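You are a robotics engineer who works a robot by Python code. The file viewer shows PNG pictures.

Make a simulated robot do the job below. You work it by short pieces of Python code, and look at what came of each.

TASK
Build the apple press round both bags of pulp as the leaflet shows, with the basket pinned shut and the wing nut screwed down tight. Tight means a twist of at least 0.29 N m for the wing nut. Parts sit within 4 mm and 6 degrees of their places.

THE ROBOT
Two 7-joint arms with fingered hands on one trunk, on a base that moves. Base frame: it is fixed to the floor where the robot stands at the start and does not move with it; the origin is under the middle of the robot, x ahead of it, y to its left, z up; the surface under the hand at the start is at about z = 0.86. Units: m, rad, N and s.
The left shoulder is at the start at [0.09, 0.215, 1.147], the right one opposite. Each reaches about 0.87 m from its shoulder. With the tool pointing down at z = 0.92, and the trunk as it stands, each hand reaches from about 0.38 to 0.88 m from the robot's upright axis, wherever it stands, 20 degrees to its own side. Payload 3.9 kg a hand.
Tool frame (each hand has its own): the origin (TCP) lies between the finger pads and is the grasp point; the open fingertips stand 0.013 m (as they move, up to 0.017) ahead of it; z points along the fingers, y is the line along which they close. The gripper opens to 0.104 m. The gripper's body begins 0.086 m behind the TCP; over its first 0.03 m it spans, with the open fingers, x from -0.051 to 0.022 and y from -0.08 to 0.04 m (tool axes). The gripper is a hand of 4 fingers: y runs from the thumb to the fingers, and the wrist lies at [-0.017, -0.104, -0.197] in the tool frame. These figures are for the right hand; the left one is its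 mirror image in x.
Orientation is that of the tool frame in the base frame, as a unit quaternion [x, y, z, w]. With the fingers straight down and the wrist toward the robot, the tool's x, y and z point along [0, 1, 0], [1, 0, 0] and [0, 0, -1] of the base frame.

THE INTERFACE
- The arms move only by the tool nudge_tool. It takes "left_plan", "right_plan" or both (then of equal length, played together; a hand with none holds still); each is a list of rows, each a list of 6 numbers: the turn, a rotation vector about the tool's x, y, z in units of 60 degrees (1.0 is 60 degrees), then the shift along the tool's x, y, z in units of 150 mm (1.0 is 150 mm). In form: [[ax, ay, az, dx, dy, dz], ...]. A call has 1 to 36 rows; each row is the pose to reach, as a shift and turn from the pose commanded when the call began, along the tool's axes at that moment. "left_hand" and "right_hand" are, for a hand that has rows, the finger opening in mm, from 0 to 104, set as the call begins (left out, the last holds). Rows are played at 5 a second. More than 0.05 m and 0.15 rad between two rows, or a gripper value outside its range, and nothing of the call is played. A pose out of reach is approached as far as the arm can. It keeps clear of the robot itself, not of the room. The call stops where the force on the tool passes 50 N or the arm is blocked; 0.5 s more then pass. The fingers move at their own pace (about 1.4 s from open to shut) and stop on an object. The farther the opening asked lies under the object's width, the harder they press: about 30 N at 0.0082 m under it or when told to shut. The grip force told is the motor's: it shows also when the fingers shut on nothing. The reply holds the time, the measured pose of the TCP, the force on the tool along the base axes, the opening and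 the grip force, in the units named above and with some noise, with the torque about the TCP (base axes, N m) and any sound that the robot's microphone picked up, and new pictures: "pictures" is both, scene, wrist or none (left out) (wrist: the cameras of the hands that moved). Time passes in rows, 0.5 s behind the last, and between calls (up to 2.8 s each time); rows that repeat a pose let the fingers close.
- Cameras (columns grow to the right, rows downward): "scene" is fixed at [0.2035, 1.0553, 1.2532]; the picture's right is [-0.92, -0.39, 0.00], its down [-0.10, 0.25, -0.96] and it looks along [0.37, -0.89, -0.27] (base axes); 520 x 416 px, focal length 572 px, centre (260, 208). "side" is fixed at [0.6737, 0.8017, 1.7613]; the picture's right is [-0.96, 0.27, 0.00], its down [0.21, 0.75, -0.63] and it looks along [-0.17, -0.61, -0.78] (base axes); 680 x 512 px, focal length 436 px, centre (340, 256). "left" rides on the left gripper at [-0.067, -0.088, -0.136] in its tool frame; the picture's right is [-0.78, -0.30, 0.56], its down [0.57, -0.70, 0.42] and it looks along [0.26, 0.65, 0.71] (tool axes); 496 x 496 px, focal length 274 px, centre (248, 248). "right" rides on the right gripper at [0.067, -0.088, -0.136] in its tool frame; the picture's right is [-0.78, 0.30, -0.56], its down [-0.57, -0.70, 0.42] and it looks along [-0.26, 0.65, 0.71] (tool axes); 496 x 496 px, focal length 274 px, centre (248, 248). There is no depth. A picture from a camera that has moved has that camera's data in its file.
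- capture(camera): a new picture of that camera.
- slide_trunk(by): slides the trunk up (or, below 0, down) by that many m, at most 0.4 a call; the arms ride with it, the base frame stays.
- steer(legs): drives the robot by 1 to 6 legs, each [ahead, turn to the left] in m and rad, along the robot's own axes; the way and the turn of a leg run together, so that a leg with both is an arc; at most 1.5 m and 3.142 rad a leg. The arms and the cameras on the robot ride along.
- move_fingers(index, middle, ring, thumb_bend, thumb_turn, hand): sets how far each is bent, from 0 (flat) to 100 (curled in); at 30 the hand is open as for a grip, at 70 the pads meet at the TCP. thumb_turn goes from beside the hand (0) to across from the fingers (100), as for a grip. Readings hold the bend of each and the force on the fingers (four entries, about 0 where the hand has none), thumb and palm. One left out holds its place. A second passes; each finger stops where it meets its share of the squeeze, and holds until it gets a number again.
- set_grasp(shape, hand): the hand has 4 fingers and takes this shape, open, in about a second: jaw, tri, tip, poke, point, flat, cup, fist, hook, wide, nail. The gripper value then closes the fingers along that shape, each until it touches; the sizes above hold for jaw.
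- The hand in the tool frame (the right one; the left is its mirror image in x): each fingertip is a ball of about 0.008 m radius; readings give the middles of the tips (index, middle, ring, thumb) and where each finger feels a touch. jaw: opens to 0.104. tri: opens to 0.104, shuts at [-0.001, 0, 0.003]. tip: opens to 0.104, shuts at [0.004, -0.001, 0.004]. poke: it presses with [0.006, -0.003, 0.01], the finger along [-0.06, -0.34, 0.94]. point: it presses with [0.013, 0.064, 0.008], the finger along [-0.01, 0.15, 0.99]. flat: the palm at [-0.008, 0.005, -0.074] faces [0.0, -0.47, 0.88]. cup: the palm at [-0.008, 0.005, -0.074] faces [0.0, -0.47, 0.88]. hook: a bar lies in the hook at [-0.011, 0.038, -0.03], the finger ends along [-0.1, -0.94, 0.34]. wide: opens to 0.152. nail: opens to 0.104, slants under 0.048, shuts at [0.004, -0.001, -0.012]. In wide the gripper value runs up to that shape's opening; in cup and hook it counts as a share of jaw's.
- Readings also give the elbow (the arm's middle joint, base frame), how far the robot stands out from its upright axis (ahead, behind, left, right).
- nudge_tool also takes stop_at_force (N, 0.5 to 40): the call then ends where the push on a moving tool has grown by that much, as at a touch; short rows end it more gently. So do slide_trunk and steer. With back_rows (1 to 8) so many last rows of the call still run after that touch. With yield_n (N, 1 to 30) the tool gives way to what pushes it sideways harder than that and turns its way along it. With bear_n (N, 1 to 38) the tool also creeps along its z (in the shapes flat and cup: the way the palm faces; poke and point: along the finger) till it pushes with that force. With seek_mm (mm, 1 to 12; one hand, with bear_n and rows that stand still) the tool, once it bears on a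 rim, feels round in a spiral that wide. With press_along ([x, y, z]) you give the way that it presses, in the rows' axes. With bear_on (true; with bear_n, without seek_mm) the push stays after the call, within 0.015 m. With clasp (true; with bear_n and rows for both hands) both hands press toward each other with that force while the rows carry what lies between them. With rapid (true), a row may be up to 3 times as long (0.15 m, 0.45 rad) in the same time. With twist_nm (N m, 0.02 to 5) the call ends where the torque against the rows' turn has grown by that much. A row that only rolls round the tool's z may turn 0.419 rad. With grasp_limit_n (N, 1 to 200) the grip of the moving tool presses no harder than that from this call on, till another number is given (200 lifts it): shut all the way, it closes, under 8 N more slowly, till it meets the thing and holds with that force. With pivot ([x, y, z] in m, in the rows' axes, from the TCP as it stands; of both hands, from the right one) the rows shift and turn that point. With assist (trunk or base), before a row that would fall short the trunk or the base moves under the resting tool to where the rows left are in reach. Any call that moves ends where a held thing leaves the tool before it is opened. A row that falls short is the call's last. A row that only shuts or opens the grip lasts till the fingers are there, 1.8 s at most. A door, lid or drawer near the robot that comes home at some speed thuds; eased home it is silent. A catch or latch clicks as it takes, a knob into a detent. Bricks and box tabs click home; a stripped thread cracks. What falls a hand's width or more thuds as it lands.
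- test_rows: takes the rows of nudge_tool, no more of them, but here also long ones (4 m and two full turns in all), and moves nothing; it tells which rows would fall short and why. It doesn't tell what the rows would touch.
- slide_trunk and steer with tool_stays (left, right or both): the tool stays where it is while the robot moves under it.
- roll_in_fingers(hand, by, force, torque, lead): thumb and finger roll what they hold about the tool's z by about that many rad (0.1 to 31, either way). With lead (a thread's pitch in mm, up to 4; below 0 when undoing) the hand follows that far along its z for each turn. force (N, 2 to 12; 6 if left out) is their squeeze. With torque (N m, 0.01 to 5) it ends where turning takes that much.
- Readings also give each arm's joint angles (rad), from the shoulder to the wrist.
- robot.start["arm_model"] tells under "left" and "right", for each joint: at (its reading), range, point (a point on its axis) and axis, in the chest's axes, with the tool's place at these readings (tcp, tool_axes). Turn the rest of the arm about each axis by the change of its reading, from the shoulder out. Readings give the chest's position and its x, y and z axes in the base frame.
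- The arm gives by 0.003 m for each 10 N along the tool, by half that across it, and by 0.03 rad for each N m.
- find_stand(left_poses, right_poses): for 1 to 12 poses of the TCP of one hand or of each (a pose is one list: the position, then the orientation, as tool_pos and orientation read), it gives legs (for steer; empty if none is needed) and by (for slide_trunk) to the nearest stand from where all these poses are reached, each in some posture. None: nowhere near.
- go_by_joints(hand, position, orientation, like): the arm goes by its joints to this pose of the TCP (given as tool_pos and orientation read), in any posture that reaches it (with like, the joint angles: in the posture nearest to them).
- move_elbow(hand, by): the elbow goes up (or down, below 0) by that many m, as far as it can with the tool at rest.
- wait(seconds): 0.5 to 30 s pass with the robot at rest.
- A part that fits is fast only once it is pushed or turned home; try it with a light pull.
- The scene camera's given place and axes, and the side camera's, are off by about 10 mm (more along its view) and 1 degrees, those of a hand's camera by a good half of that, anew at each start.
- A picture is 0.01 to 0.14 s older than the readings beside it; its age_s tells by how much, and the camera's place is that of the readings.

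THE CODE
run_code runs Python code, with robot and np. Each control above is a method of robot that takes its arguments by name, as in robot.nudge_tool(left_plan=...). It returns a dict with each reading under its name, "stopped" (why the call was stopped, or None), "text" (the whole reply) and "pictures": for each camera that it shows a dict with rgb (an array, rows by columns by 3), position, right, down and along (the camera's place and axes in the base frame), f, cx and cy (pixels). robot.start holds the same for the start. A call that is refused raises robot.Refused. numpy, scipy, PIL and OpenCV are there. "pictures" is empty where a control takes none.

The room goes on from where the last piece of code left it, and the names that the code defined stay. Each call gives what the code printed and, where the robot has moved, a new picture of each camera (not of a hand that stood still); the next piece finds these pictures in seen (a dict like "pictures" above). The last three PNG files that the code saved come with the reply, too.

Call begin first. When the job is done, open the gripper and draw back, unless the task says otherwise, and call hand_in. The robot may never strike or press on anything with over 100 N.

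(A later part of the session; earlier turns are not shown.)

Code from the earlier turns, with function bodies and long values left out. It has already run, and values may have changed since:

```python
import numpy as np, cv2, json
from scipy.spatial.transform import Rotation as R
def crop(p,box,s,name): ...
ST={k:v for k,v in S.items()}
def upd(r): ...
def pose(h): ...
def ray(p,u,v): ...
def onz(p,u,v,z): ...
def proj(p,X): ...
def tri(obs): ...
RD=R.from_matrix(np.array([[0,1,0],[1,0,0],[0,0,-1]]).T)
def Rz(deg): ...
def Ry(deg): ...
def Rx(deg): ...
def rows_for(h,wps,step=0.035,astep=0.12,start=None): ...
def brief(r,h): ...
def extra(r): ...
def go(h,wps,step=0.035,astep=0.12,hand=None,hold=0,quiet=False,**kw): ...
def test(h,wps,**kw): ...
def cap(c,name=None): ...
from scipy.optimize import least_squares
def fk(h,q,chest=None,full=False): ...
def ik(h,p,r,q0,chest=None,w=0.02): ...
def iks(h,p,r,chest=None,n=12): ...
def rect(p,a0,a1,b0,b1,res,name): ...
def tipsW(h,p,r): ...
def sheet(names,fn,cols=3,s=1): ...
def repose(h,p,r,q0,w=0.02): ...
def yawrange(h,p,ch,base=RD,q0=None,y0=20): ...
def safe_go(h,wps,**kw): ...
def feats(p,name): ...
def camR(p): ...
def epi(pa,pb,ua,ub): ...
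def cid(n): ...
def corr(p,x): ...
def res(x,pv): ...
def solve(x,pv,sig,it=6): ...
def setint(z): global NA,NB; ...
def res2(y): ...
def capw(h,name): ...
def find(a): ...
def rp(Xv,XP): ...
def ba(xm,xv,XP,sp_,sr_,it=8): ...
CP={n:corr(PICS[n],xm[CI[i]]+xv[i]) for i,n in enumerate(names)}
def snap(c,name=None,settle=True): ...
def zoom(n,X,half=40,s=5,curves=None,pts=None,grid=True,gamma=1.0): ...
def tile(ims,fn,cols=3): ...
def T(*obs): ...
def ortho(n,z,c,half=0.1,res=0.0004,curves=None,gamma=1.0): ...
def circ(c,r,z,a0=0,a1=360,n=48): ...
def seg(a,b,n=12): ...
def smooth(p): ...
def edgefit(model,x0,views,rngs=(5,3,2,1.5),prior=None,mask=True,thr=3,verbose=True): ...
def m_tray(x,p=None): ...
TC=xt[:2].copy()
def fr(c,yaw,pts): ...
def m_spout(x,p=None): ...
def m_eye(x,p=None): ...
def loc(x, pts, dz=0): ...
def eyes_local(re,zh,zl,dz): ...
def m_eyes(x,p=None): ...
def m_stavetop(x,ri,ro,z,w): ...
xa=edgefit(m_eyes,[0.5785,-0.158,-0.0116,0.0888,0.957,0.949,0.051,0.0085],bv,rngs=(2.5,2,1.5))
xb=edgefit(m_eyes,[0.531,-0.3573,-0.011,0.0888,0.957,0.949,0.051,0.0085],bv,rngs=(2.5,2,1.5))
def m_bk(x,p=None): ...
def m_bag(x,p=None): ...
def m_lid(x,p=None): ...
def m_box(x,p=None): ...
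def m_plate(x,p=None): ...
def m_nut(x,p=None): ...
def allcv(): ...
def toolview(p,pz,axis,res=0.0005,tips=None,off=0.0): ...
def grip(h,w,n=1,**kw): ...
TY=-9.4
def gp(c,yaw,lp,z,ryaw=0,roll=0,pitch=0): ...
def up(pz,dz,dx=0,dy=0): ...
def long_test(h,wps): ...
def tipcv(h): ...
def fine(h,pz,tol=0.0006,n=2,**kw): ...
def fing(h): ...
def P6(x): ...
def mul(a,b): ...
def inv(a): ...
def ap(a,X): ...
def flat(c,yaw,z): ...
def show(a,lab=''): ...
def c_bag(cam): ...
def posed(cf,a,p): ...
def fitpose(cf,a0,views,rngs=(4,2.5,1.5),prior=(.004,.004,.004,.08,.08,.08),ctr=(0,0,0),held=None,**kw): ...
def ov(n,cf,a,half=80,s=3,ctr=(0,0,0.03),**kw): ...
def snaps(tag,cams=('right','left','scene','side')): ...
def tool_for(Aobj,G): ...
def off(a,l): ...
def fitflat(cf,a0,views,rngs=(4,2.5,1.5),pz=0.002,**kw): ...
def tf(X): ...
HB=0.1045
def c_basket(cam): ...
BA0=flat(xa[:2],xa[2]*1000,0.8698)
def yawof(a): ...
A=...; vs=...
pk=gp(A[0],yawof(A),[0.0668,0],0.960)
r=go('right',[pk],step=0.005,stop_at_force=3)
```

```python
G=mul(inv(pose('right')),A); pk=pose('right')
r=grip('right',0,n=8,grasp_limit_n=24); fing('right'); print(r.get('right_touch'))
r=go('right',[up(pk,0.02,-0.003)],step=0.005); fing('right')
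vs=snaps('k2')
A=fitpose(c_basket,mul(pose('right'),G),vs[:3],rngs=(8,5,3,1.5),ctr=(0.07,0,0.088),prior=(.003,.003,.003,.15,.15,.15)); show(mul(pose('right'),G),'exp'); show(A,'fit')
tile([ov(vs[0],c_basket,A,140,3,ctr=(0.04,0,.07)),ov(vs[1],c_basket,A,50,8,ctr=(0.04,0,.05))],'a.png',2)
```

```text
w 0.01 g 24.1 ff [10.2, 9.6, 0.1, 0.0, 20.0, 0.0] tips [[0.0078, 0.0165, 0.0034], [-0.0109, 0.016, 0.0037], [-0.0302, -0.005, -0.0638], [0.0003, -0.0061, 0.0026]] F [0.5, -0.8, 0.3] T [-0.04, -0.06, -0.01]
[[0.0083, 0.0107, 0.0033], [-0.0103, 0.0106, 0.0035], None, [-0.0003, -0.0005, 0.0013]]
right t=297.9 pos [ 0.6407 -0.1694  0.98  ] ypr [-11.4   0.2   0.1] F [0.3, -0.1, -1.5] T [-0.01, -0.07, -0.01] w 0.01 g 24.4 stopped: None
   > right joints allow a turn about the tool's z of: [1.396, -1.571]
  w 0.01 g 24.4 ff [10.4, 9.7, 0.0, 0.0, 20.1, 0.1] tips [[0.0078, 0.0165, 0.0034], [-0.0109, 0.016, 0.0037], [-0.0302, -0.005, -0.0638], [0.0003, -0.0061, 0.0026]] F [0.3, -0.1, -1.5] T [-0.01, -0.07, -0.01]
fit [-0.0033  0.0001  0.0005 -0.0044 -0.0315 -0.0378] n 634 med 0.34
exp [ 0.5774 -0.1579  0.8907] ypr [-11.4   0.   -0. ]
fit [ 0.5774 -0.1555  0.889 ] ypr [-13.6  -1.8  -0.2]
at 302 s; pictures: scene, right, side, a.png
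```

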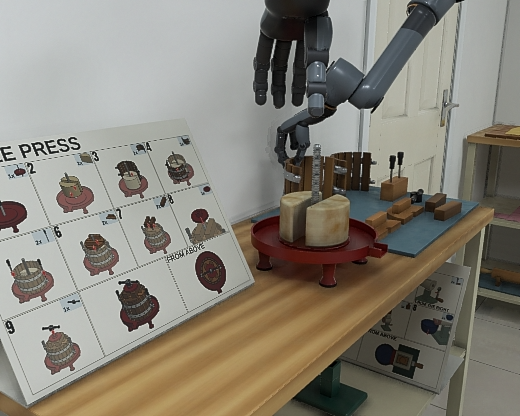

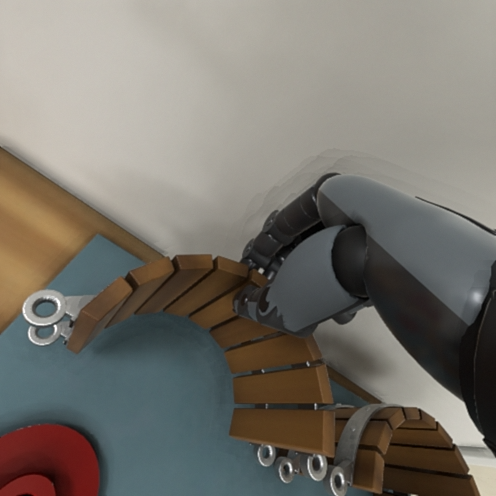

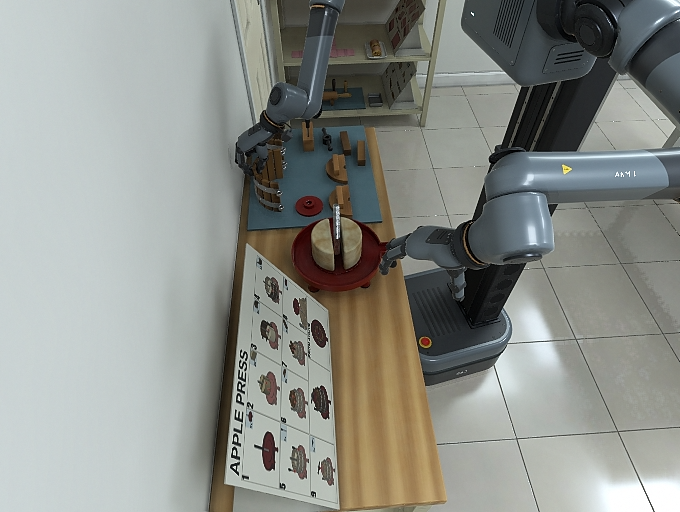

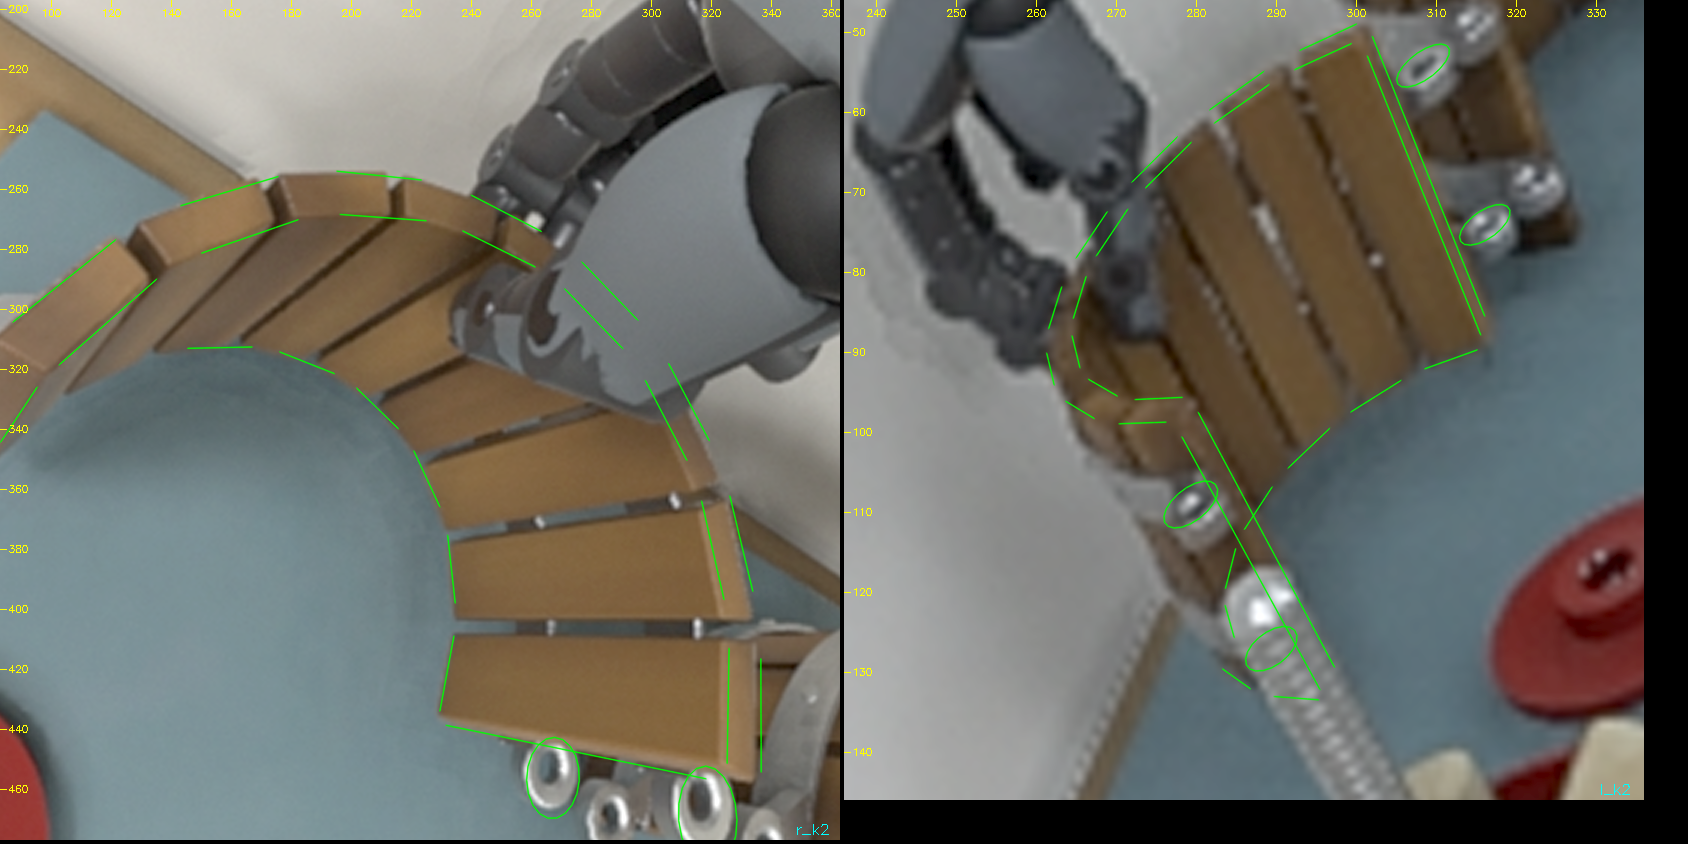

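```python
_cb=c_basket
def c_basket(cam):
    out=_cb(cam)
    for i in range(7):
        Q=Rz(-90+22.5*(i+1)); cl=Q.inv().apply(cam)
        for s in(-1,1):
            Q2=Rz(-90+22.5*(i+1)+s*11.25)
            vis=(0.066-cl[0])>0.06 and abs(cl[1])<1.2*(0.066-cl[0]) and s*cl[1]>0
            out.append(Q2.apply(seg([0.0661,-s*.0122,0.006],[0.0661,-s*.0122,HB-.006],10)) if vis else None)
    return out
G=mul(inv(pose('right')),A)
ZF=0.911
tg=flat(TC,TY,ZF)
r=safe_go('right',[up(pk,0.06,-0.012),up(pk,0.125,-0.03),tool_for(off(tg,[0.03,-0.12,0.09]),G),tool_for(off(tg,[0.025,0,0.085]),G),tool_for(off(tg,[0.015,0,0.04]),G)],step=0.02); fing('right')
vs=snaps('k3')
A=fitpose(c_basket,mul(pose('right'),G),vs[:3],rngs=(5,3,2,1.5),ctr=(0.07,0,0.088),prior=(.003,.003,.003,.1,.1,.1)); show(mul(inv(tg),A),'rel')
tile([ov(vs[0],c_basket,A,170,2.5,ctr=(0.02,0,.06)),ov(vs[1],c_basket,A,70,6,ctr=(0.04,0,.05))],'a.png',2)
tile([ov(vs[2],c_basket,A,60,7,ctr=(0.02,0,.04)),ov(vs[3],c_basket,A,60,7,ctr=(0.04,0,.05))],'b.png',2)
```

```text
right t=310.3 pos [0.5742 0.1113 1.039 ] ypr [-7.2  1.6  0.4] F [-0.6, -0.5, -3.0] T [-0.03, -0.06, -0.03] w 0.0095 g 24.1 stopped: None
   > right joints allow a turn about the tool's z of: [0.873, -1.92]
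  w 0.0095 g 24.1 ff [11.5, 8.8, 0.1, 0.0, 20.5, 0.1] tips [[0.0074, 0.0155, 0.0024], [-0.0106, 0.0154, 0.0026], [-0.0296, -0.0036, -0.0637], [0.0004, -0.0065, 0.0017]] F [-0.6, -0.5, -3.0] T [-0.03, -0.06, -0.03]
fit [-0.0007 -0.0023 -0.0025  0.0091 -0.0328  0.0044] n 644 med 0.43
rel [ 0.0176 -0.0007  0.0342] ypr [ 0.3 -2.3  0.6]
at 314 s; pictures: scene, right, side, a.png, b.png
```

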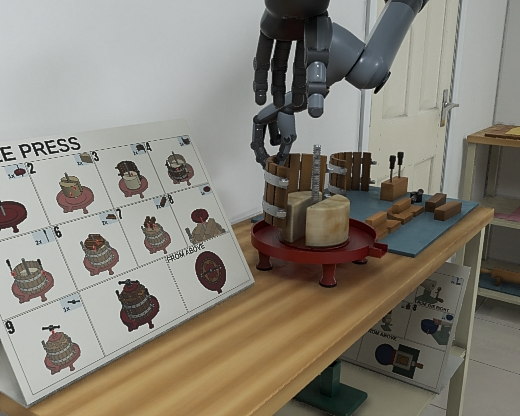

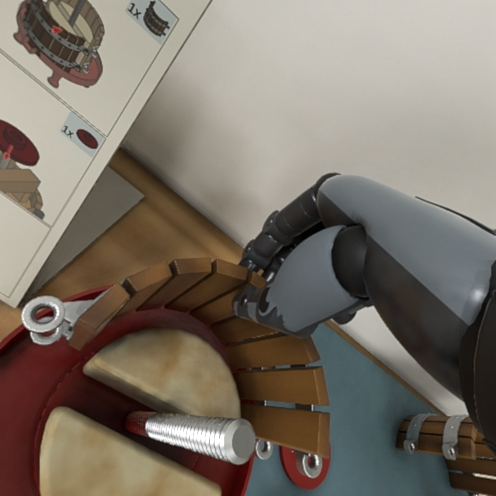

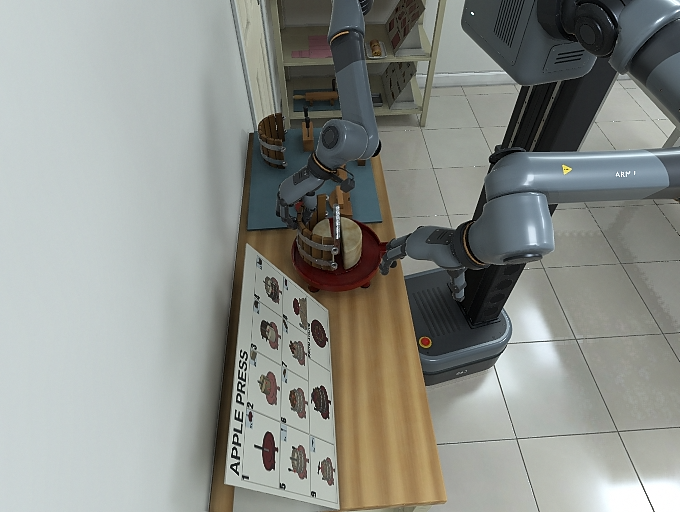

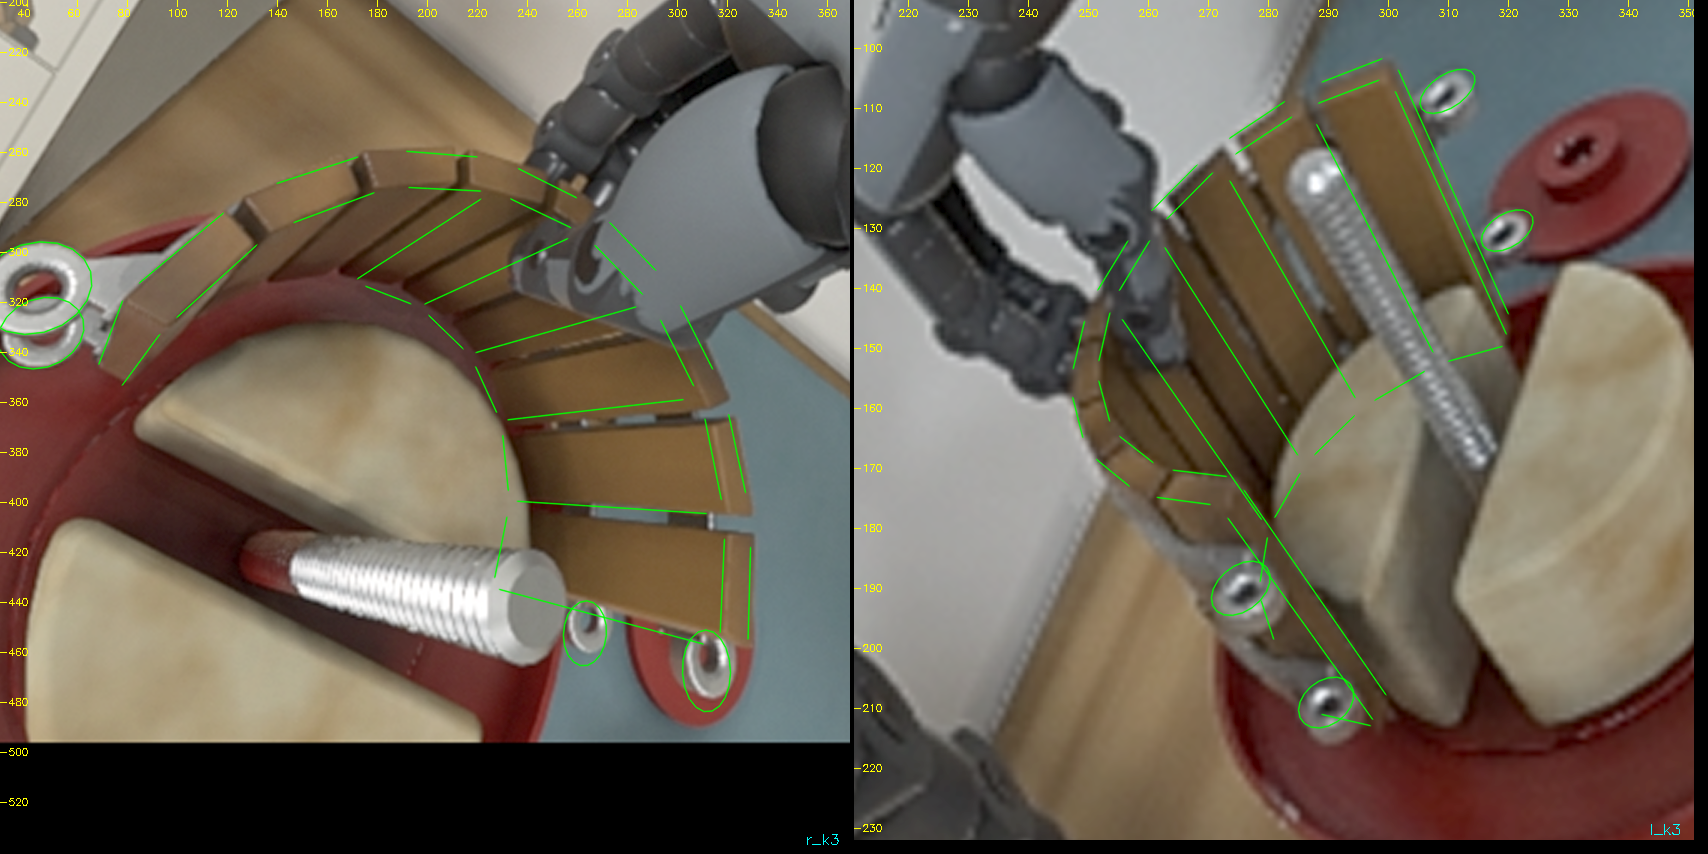

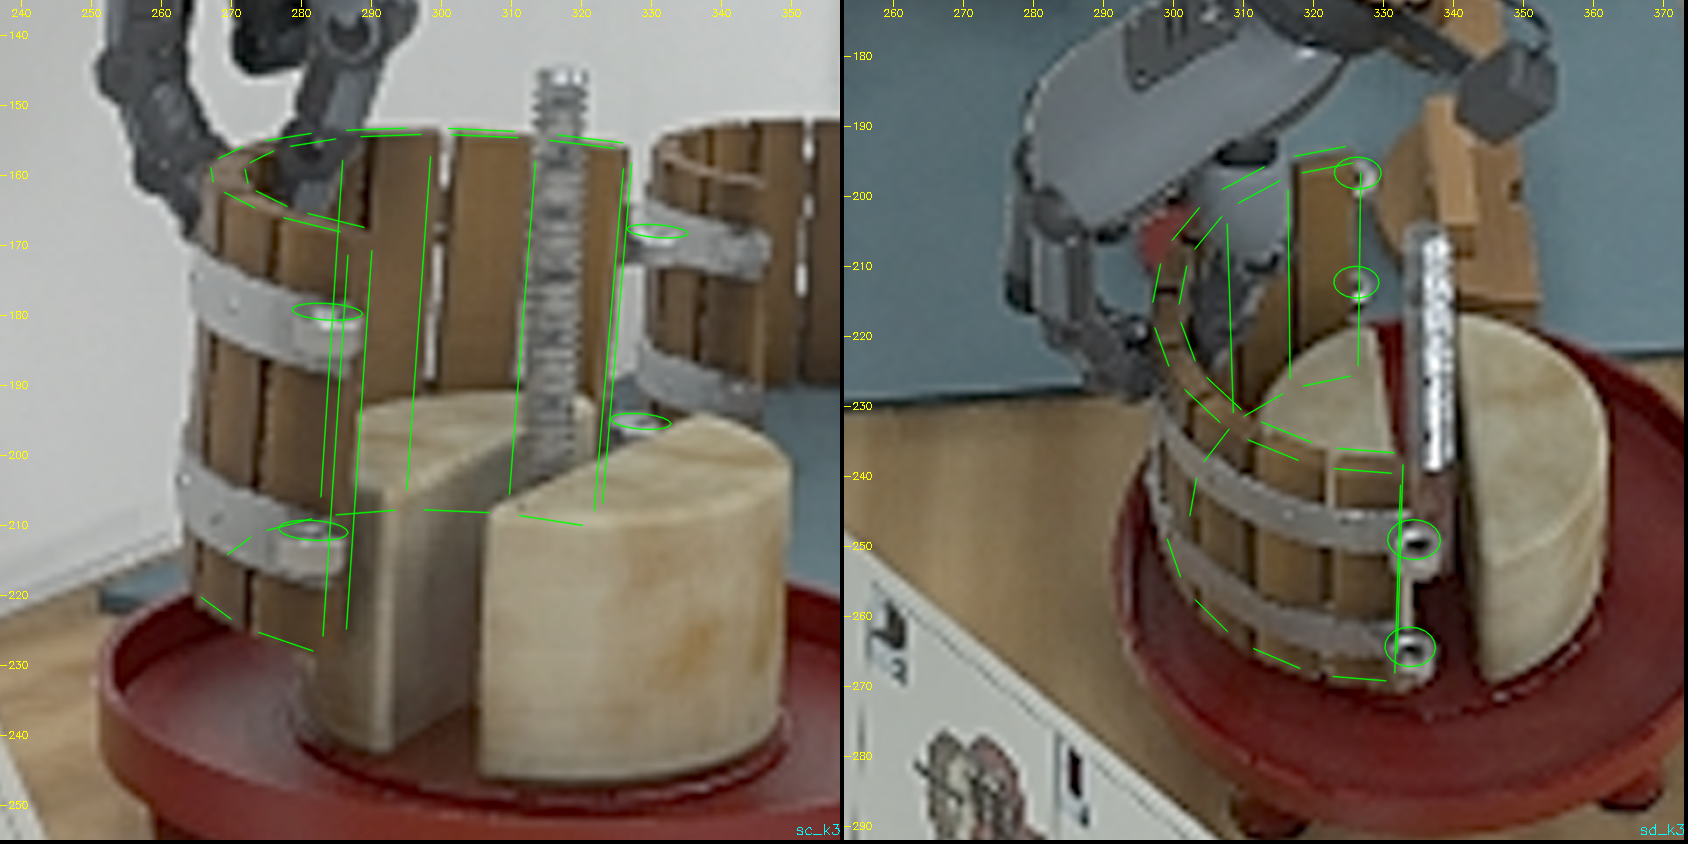

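```python
EY={'Lu':[0,0.089,0.0887],'Ll':[0,0.089,0.0355],'Ru':[0,-0.089,0.0792],'Rl':[0,-0.089,0.026]}
def fitpts(a0,obs,prior=(.005,.005,.005,.1,.1,.1),ctr=(0,0,0)):
    ctr=np.array(ctr,float)
    def mk(x):
        r=R.from_rotvec(x[3:]); return mul(a0,(x[:3]+ctr-r.apply(ctr),r))
    def f(x):
        a=mk(x); return np.r_[np.concatenate([proj(CP[n],ap(a,np.array(L,float)))[0]-[u,v] for n,L,u,v in obs]),0.5*x/np.array(prior)]
    s=least_squares(f,np.zeros(6),x_scale=0.001); print('res',np.round(s.fun[:-6],1)); return mk(s.x)
def c_eyes(cam): return [circ(e[:2],0.0082,e[2],n=24) for e in EY.values()]+[circ(e[:2],0.0042,e[2],n=14) for e in EY.values()][:0]
obs=[('r_k3',EY['Lu'],45.6,314.2),('r_k3',EY['Ru'],312.8,465),('r_k3',EY['Rl'],264.4,449.4),('l_k3',EY['Lu'],276.0,191.2),('l_k3',EY['Ll'],290.0,209.5),('l_k3',EY['Ru'],309.7,107.7),('l_k3',EY['Rl'],319.5,130.8)]
A=fitpts(A,obs,ctr=(0.07,0,0.088)); show(mul(inv(tg),A),'rel pts')
A=fitpose(_cb,A,vs[:3],rngs=(2,1.5),ctr=(0.07,0,0.088),prior=(.002,.002,.002,.03,.03,.03)); show(mul(inv(tg),A),'rel')
tile([ov(vs[0],c_basket,A,170,2.5,ctr=(0.02,0,.06)),ov(vs[1],c_basket,A,70,6,ctr=(0.04,0,.05))],'a.png',2)
```

```text
res [ 0.   0.1 -0.7 -0.1  0.2  0.3 -0.  -0.3 -0.2 -0.1 -0.3 -0.3 -0.4 -0.5]
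rel pts [ 0.0198 -0.0021  0.0327] ypr [ 0.4 -3.1 -0.2]
fit [-0.0004  0.0002  0.0007  0.0092 -0.0008 -0.0004] n 610 med 0.4
rel [ 0.0194 -0.001   0.0333] ypr [ 0.4 -3.2  0.4]
at 314 s; pictures: a.png
```

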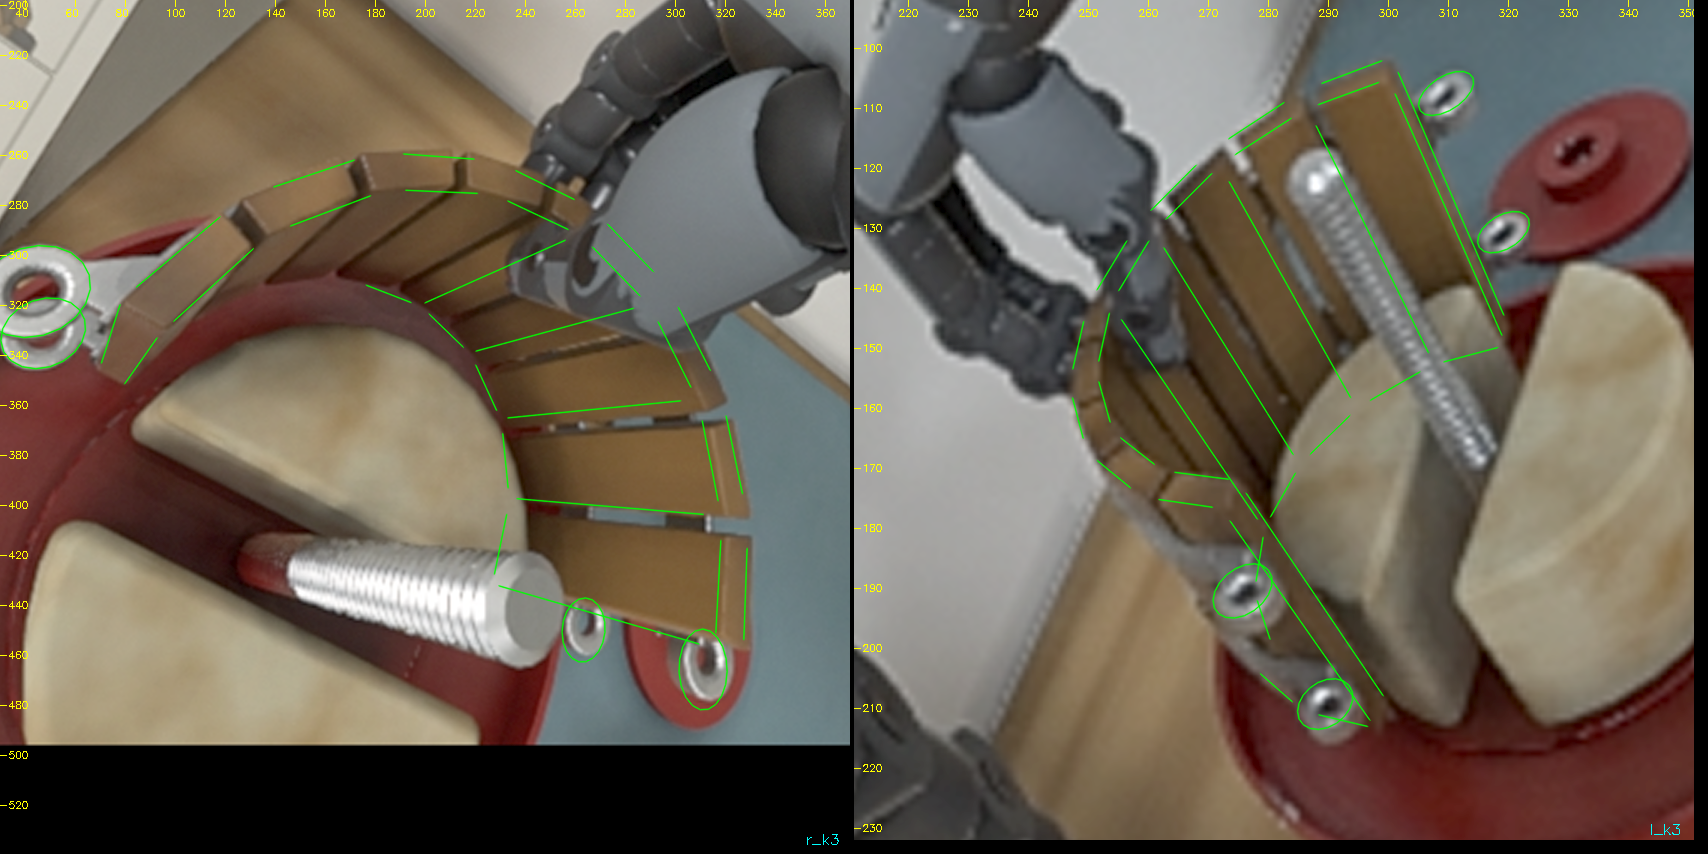

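```python
def mk_basket(ri,ro,H,w,sp_=20.0):
    def cf(cam):
        out=c_eyes(cam)
        for i in range(9):
            Q=Rz(sp_*(i-4)); cl=Q.inv().apply(cam)
            for r_ in (ri,ro): out.append(Q.apply(seg([r_,-.008,H],[r_,.008,H],5)))
            out.append(Q.apply(seg([ri,-.008,0.0005],[ri,.008,0.0005],5)) if cl[0]<ri-0.05 else None)
            out.append(Q.apply(seg([ro,-.008,0.0005],[ro,.008,0.0005],5)) if cl[0]>ro+0.05 else None)
            for s in(-1,1):
                vin=cl[0]<ri-0.06 and s*cl[1]<w and abs(cl[1])<1.2*(ri-cl[0])
                out.append(Q.apply(seg([ri,s*w,H*.45],[ri,s*w,H-.005],7)) if vin else None)
        return out
    return cf
def m_bk(x,p):
    cf=mk_basket(x[0],x[1],x[2],x[3],x[4]*1000); return posed(cf,BA0,p)
xk=edgefit(m_bk,[0.066,0.0747,HB,0.0105,0.02],['r0','r3','r4','r5','r6','l12','l13','r7','r15','r_k1','r_b5'],rngs=(2,1.5,1.5))
c_basket=mk_basket(*xk[:4],xk[4]*1000)
A=fitpose(c_basket,A,vs[:3],rngs=(2,1.5),ctr=(0.07,0,0.088),prior=(.002,.002,.002,.03,.03,.03)); show(mul(inv(tg),A),'rel')
tile([ov(vs[0],c_basket,A,170,2.5,ctr=(0.02,0,.06)),ov('r6',c_basket,BA0,110,4,ctr=(0.04,0,.05))],'a.png',2)
```

```text
fit [0.0664 0.075  0.1043 0.0099 0.0198] n 2268 med 0.25
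fit [0.     0.0001 0.0001 0.0023 0.0015 0.0008] n 620 med 0.27
rel [ 0.0193 -0.0008  0.0335] ypr [ 0.5 -3.1  0.5]
at 314 s; pictures: a.png
```

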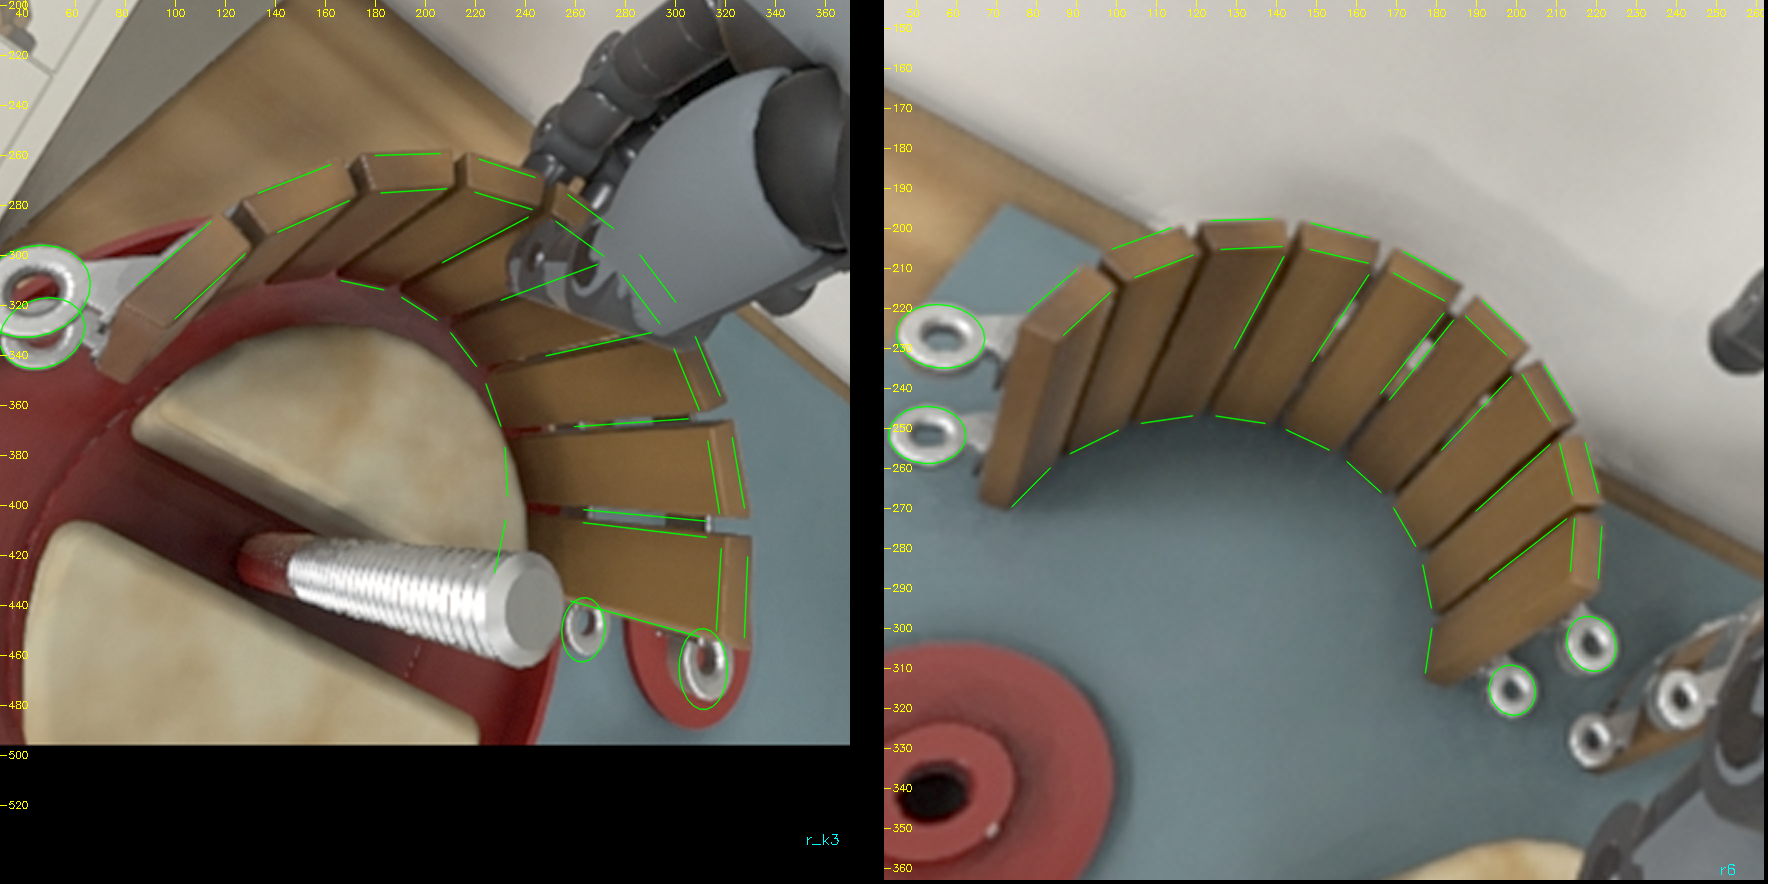

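```python
G=mul(inv(pose('right')),A)
r=go('right',[tool_for(off(tg,[0.012,0,0.025]),G),tool_for(off(tg,[0.006,0,0.008]),G)],step=0.005,stop_at_force=4); fing('right')
def meas(cf,tag,G,h='right',views=(0,1,2),rngs=(3,2,1.5),ctr=(0,0,0),prior=(.002,.002,.002,.04,.04,.04)):
    vs=snaps(tag); A=fitpose(cf,mul(pose(h),G),[vs[i] for i in views],rngs=rngs,ctr=ctr,prior=prior); return vs,A
vs,A=meas(c_basket,'k4',G,ctr=(0.07,0,0.088)); show(mul(inv(tg),A),'rel')
tile([ov(vs[0],c_basket,A,170,2.5,ctr=(0.02,0,.06)),ov(vs[2],c_basket,A,60,7,ctr=(0.02,0,.04))],'a.png',2)
```

```text
right t=318.2 pos [0.5658 0.1138 1.0091] ypr [-7.6  4.6 -0.2] F [-0.1, 0.0, -3.1] T [-0.01, -0.05, -0.03] w 0.0093 g 24.3 stopped: None
   > right joints allow a turn about the tool's z of: [0.698, -1.745]
  w 0.0093 g 24.3 ff [11.1, 7.9, 0.0, 0.1, 19.2, 0.0] tips [[0.0074, 0.0155, 0.0024], [-0.0106, 0.0154, 0.0026], [-0.0296, -0.0036, -0.0637], [0.0004, -0.0065, 0.0017]] F [-0.1, 0.0, -3.1] T [-0.01, -0.05, -0.03]
fit [0.0006 0.0008 0.0011 0.0041 0.0026 0.0102] n 602 med 0.32
rel [0.0061 0.0001 0.0081] ypr [0.7 0.  0. ]
at 322 s; pictures: scene, right, side, a.png
```

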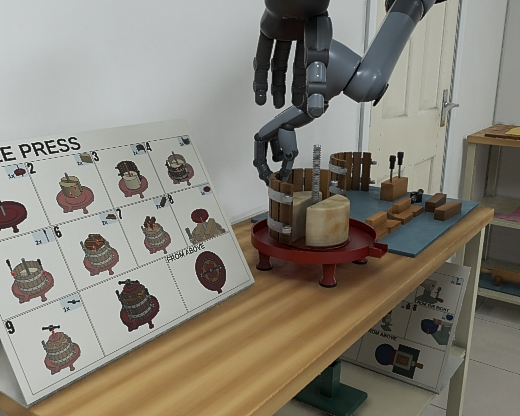

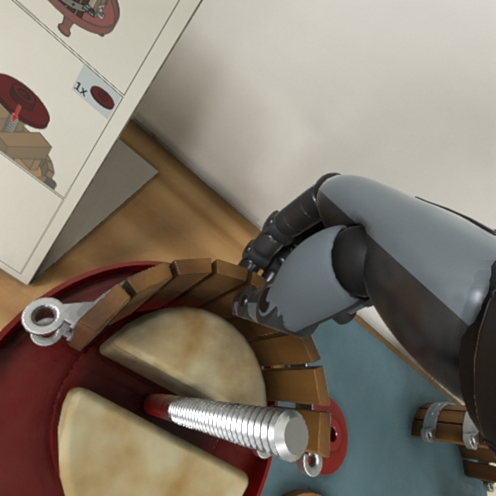

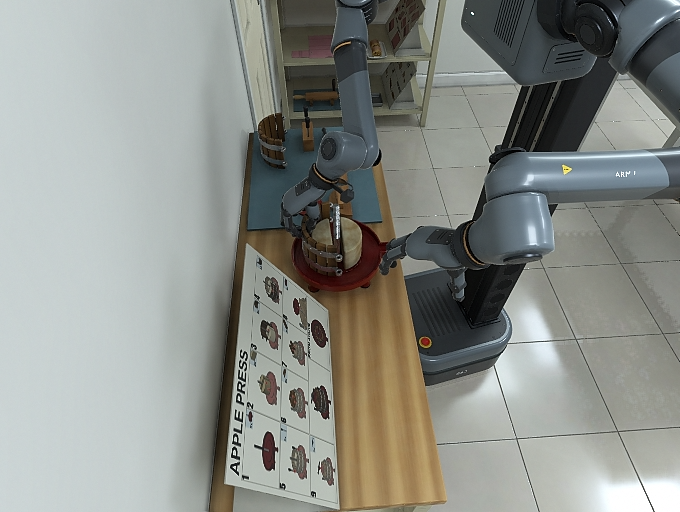

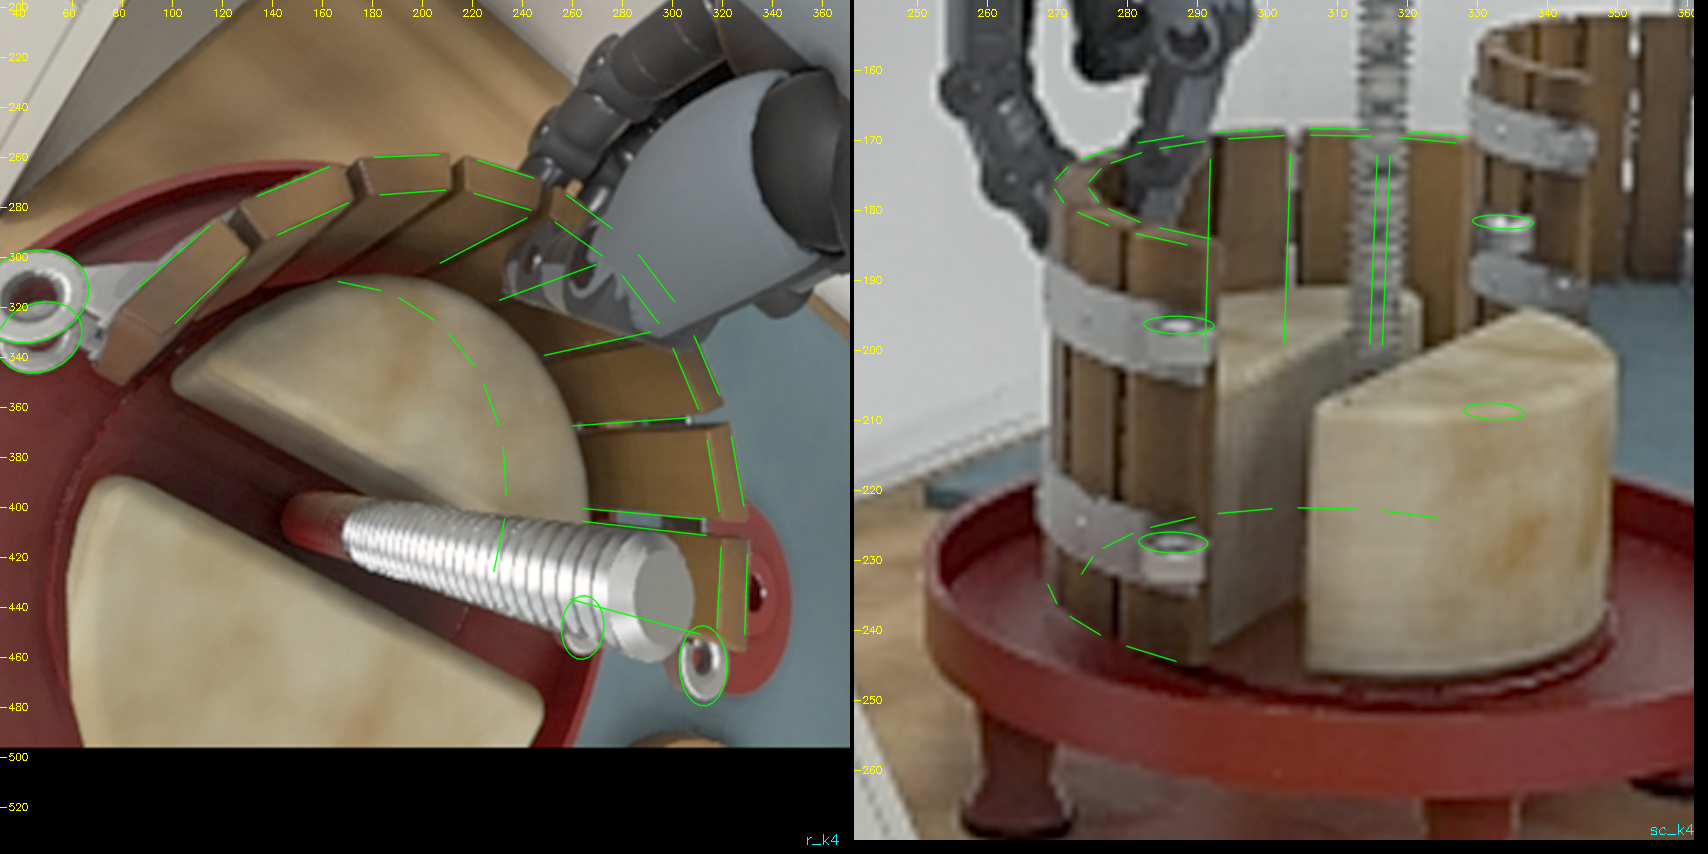

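```python
G=mul(inv(pose('right')),A)
r=go('right',[tool_for(off(tg,[0.001,0,0.006]),G)],step=0.002,stop_at_force=4)
r=go('right',[tool_for(off(tg,[0.0005,0,-0.008]),G)],step=0.001,stop_at_force=4); fing('right')
vs,A=meas(c_basket,'k5',G,ctr=(0.07,0,0.088)); show(mul(inv(tg),A),'rel'); print(ST['right_mean force'])
tile([ov(vs[0],c_basket,A,170,2.5,ctr=(0.02,0,.06)),ov(vs[2],c_basket,A,60,7,ctr=(0.02,0,.04))],'a.png',2)
```

```text
right t=325.3 pos [0.5596 0.1138 1.0076] ypr [-8.1  4.5 -0.2] F [0.0, -0.9, -2.3] T [-0.04, -0.06, 0.01] w 0.0093 g 24.3 stopped: None
   > right joints allow a turn about the tool's z of: [0.698, -1.396]
right t=328.2 pos [0.5603 0.1137 1.0017] ypr [-8.5  4.5 -0.3] F [-0.2, 0.0, -0.6] T [0.0, -0.02, 0.04] w 0.0088 g 23.7 stopped: stopped in row 10 (right hand): the force on the tool changed by as much as was asked; the commanded pose now lies on the row's line, as far along as the tool got
   > right joints allow a turn about the tool's z of: [0.698, -1.396]
   > stopped in row 10 (right hand): the force on the tool changed by as much as was asked; the commanded pose now lies on the row's line, as far along as the tool got
  w 0.0088 g 23.7 ff [11.1, 7.6, 0.0, 0.1, 19.1, 0.0] tips [[0.0074, 0.0155, 0.0024], [-0.0106, 0.0154, 0.0026], [-0.0296, -0.0036, -0.0637], [0.0004, -0.0065, 0.0017]] F [-0.2, 0.0, -0.6] T [0.0, -0.02, 0.04]
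fit [ 0.0002  0.0006 -0.0007  0.0027  0.0158  0.0074] n 588 med 0.28
rel [0.0002 0.0005 0.0009] ypr [0.2 0.8 0.2]
[-0.13, 0.15, -1.12]
at 332 s; pictures: scene, right, side, a.png
```

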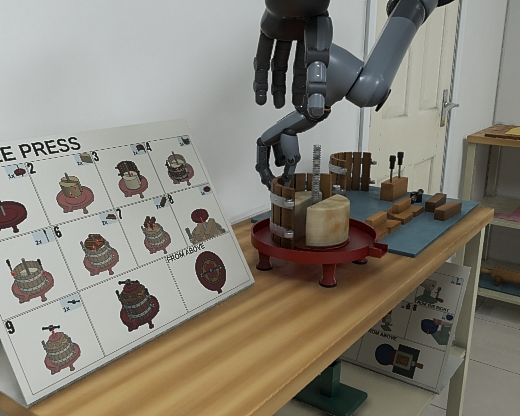

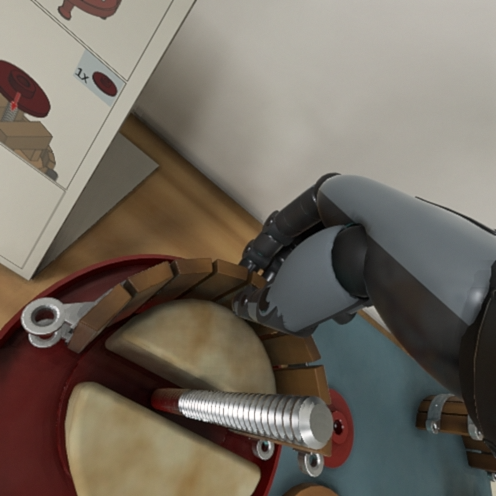

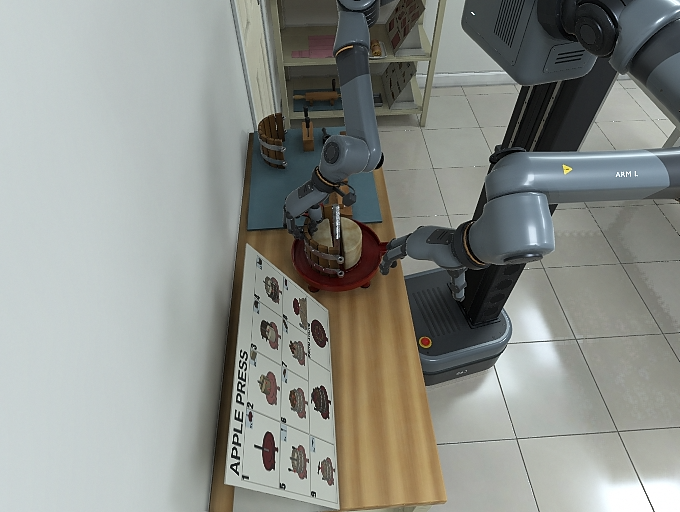

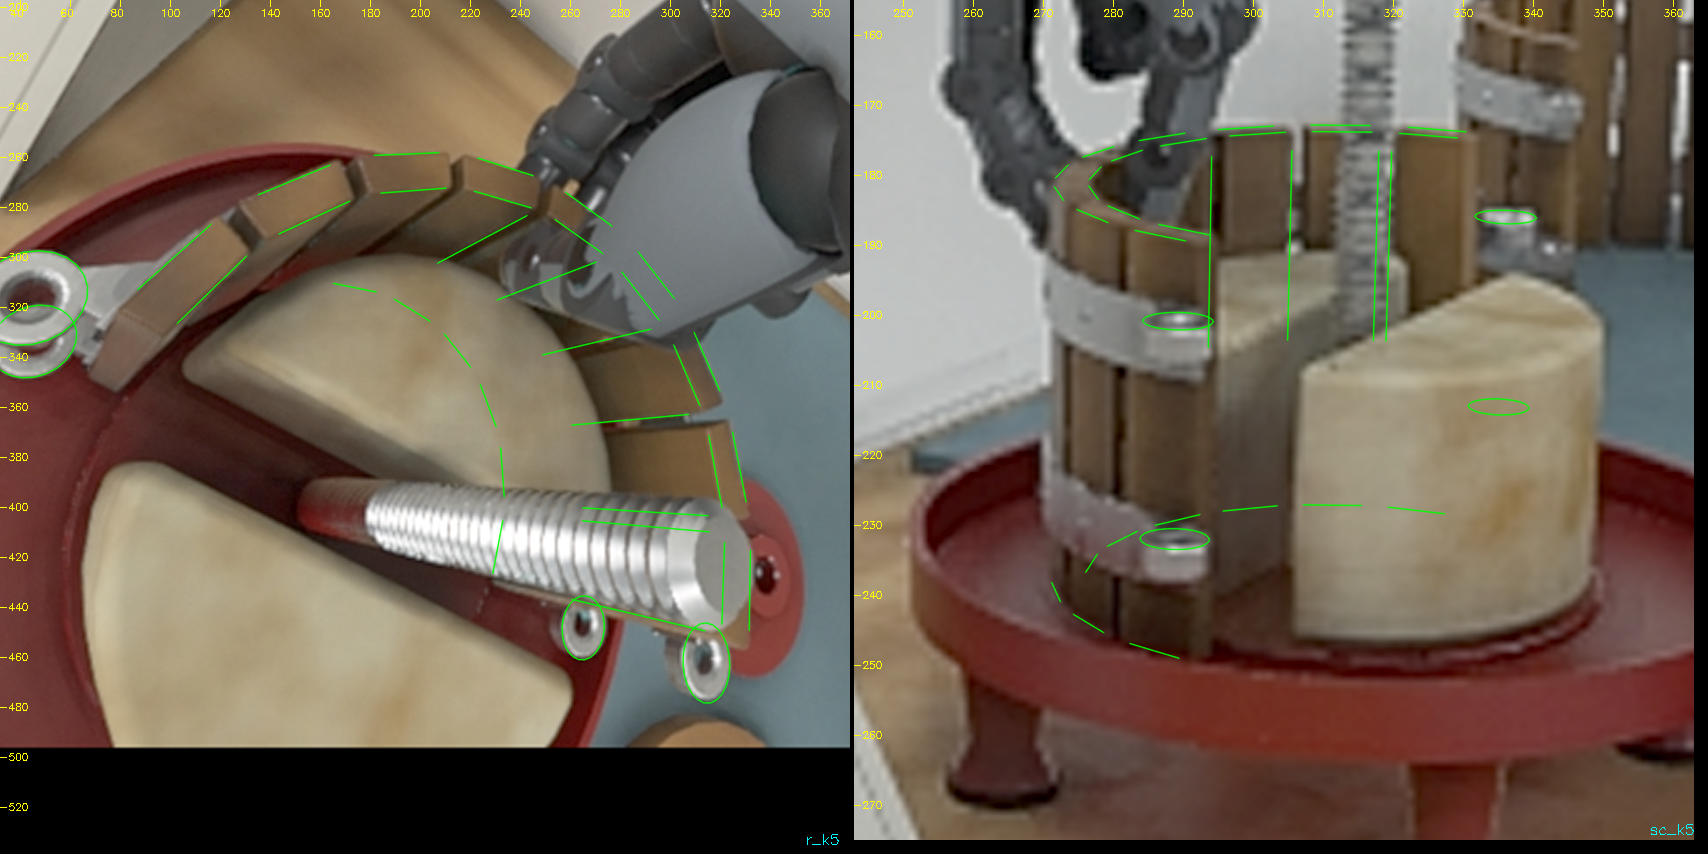

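```python
r=grip('right',28,n=4); fing('right')
P,Q=pose('right')
r=go('right',[(P+[0,0,0.04],Q),(P+[-0.01,-0.04,0.10],Q),(P+[-0.04,-0.10,0.11],Q)],step=0.012)
vs=snaps('k6')
A=fitpose(c_basket,tg,vs[:3],rngs=(3,2,1.5),ctr=(0.04,0,0),prior=(.004,.004,.004,.02,.02,.05)); show(mul(inv(tg),A),'rel'); KA=A
tile([ov(vs[0],c_basket,A,110,4,ctr=(0.02,0,.06)),ov(vs[2],c_basket,A,60,7,ctr=(0.02,0,.04))],'a.png',2)
```

```text
w 0.0282 g 0.0 ff [0.0, 0.1, 0.1, 0.1, 0.1, 0.1] tips [[0.009, 0.022, 0.0041], [-0.011, 0.0222, 0.0039], [-0.0302, -0.0074, -0.0542], [0.0009, -0.0217, 0.0029]] F [-0.7, -0.1, -0.6] T [-0.03, 0.01, -0.01]
right t=341.0 pos [0.5205 0.0138 1.1113] ypr [-8.5  4.6 -0.1] F [0.2, -0.4, 0.0] T [-0.03, -0.03, 0.02] w 0.0282 g 0.1 stopped: None
   > right joints allow a turn about the tool's z of: [1.571, -1.396]
fit [ 0.001   0.0003 -0.0003 -0.0007  0.0073  0.0078] n 625 med 0.3
rel [ 0.001 -0.    -0.   ] ypr [ 0.4  0.4 -0. ]
at 345 s; pictures: scene, right, side, a.png
```

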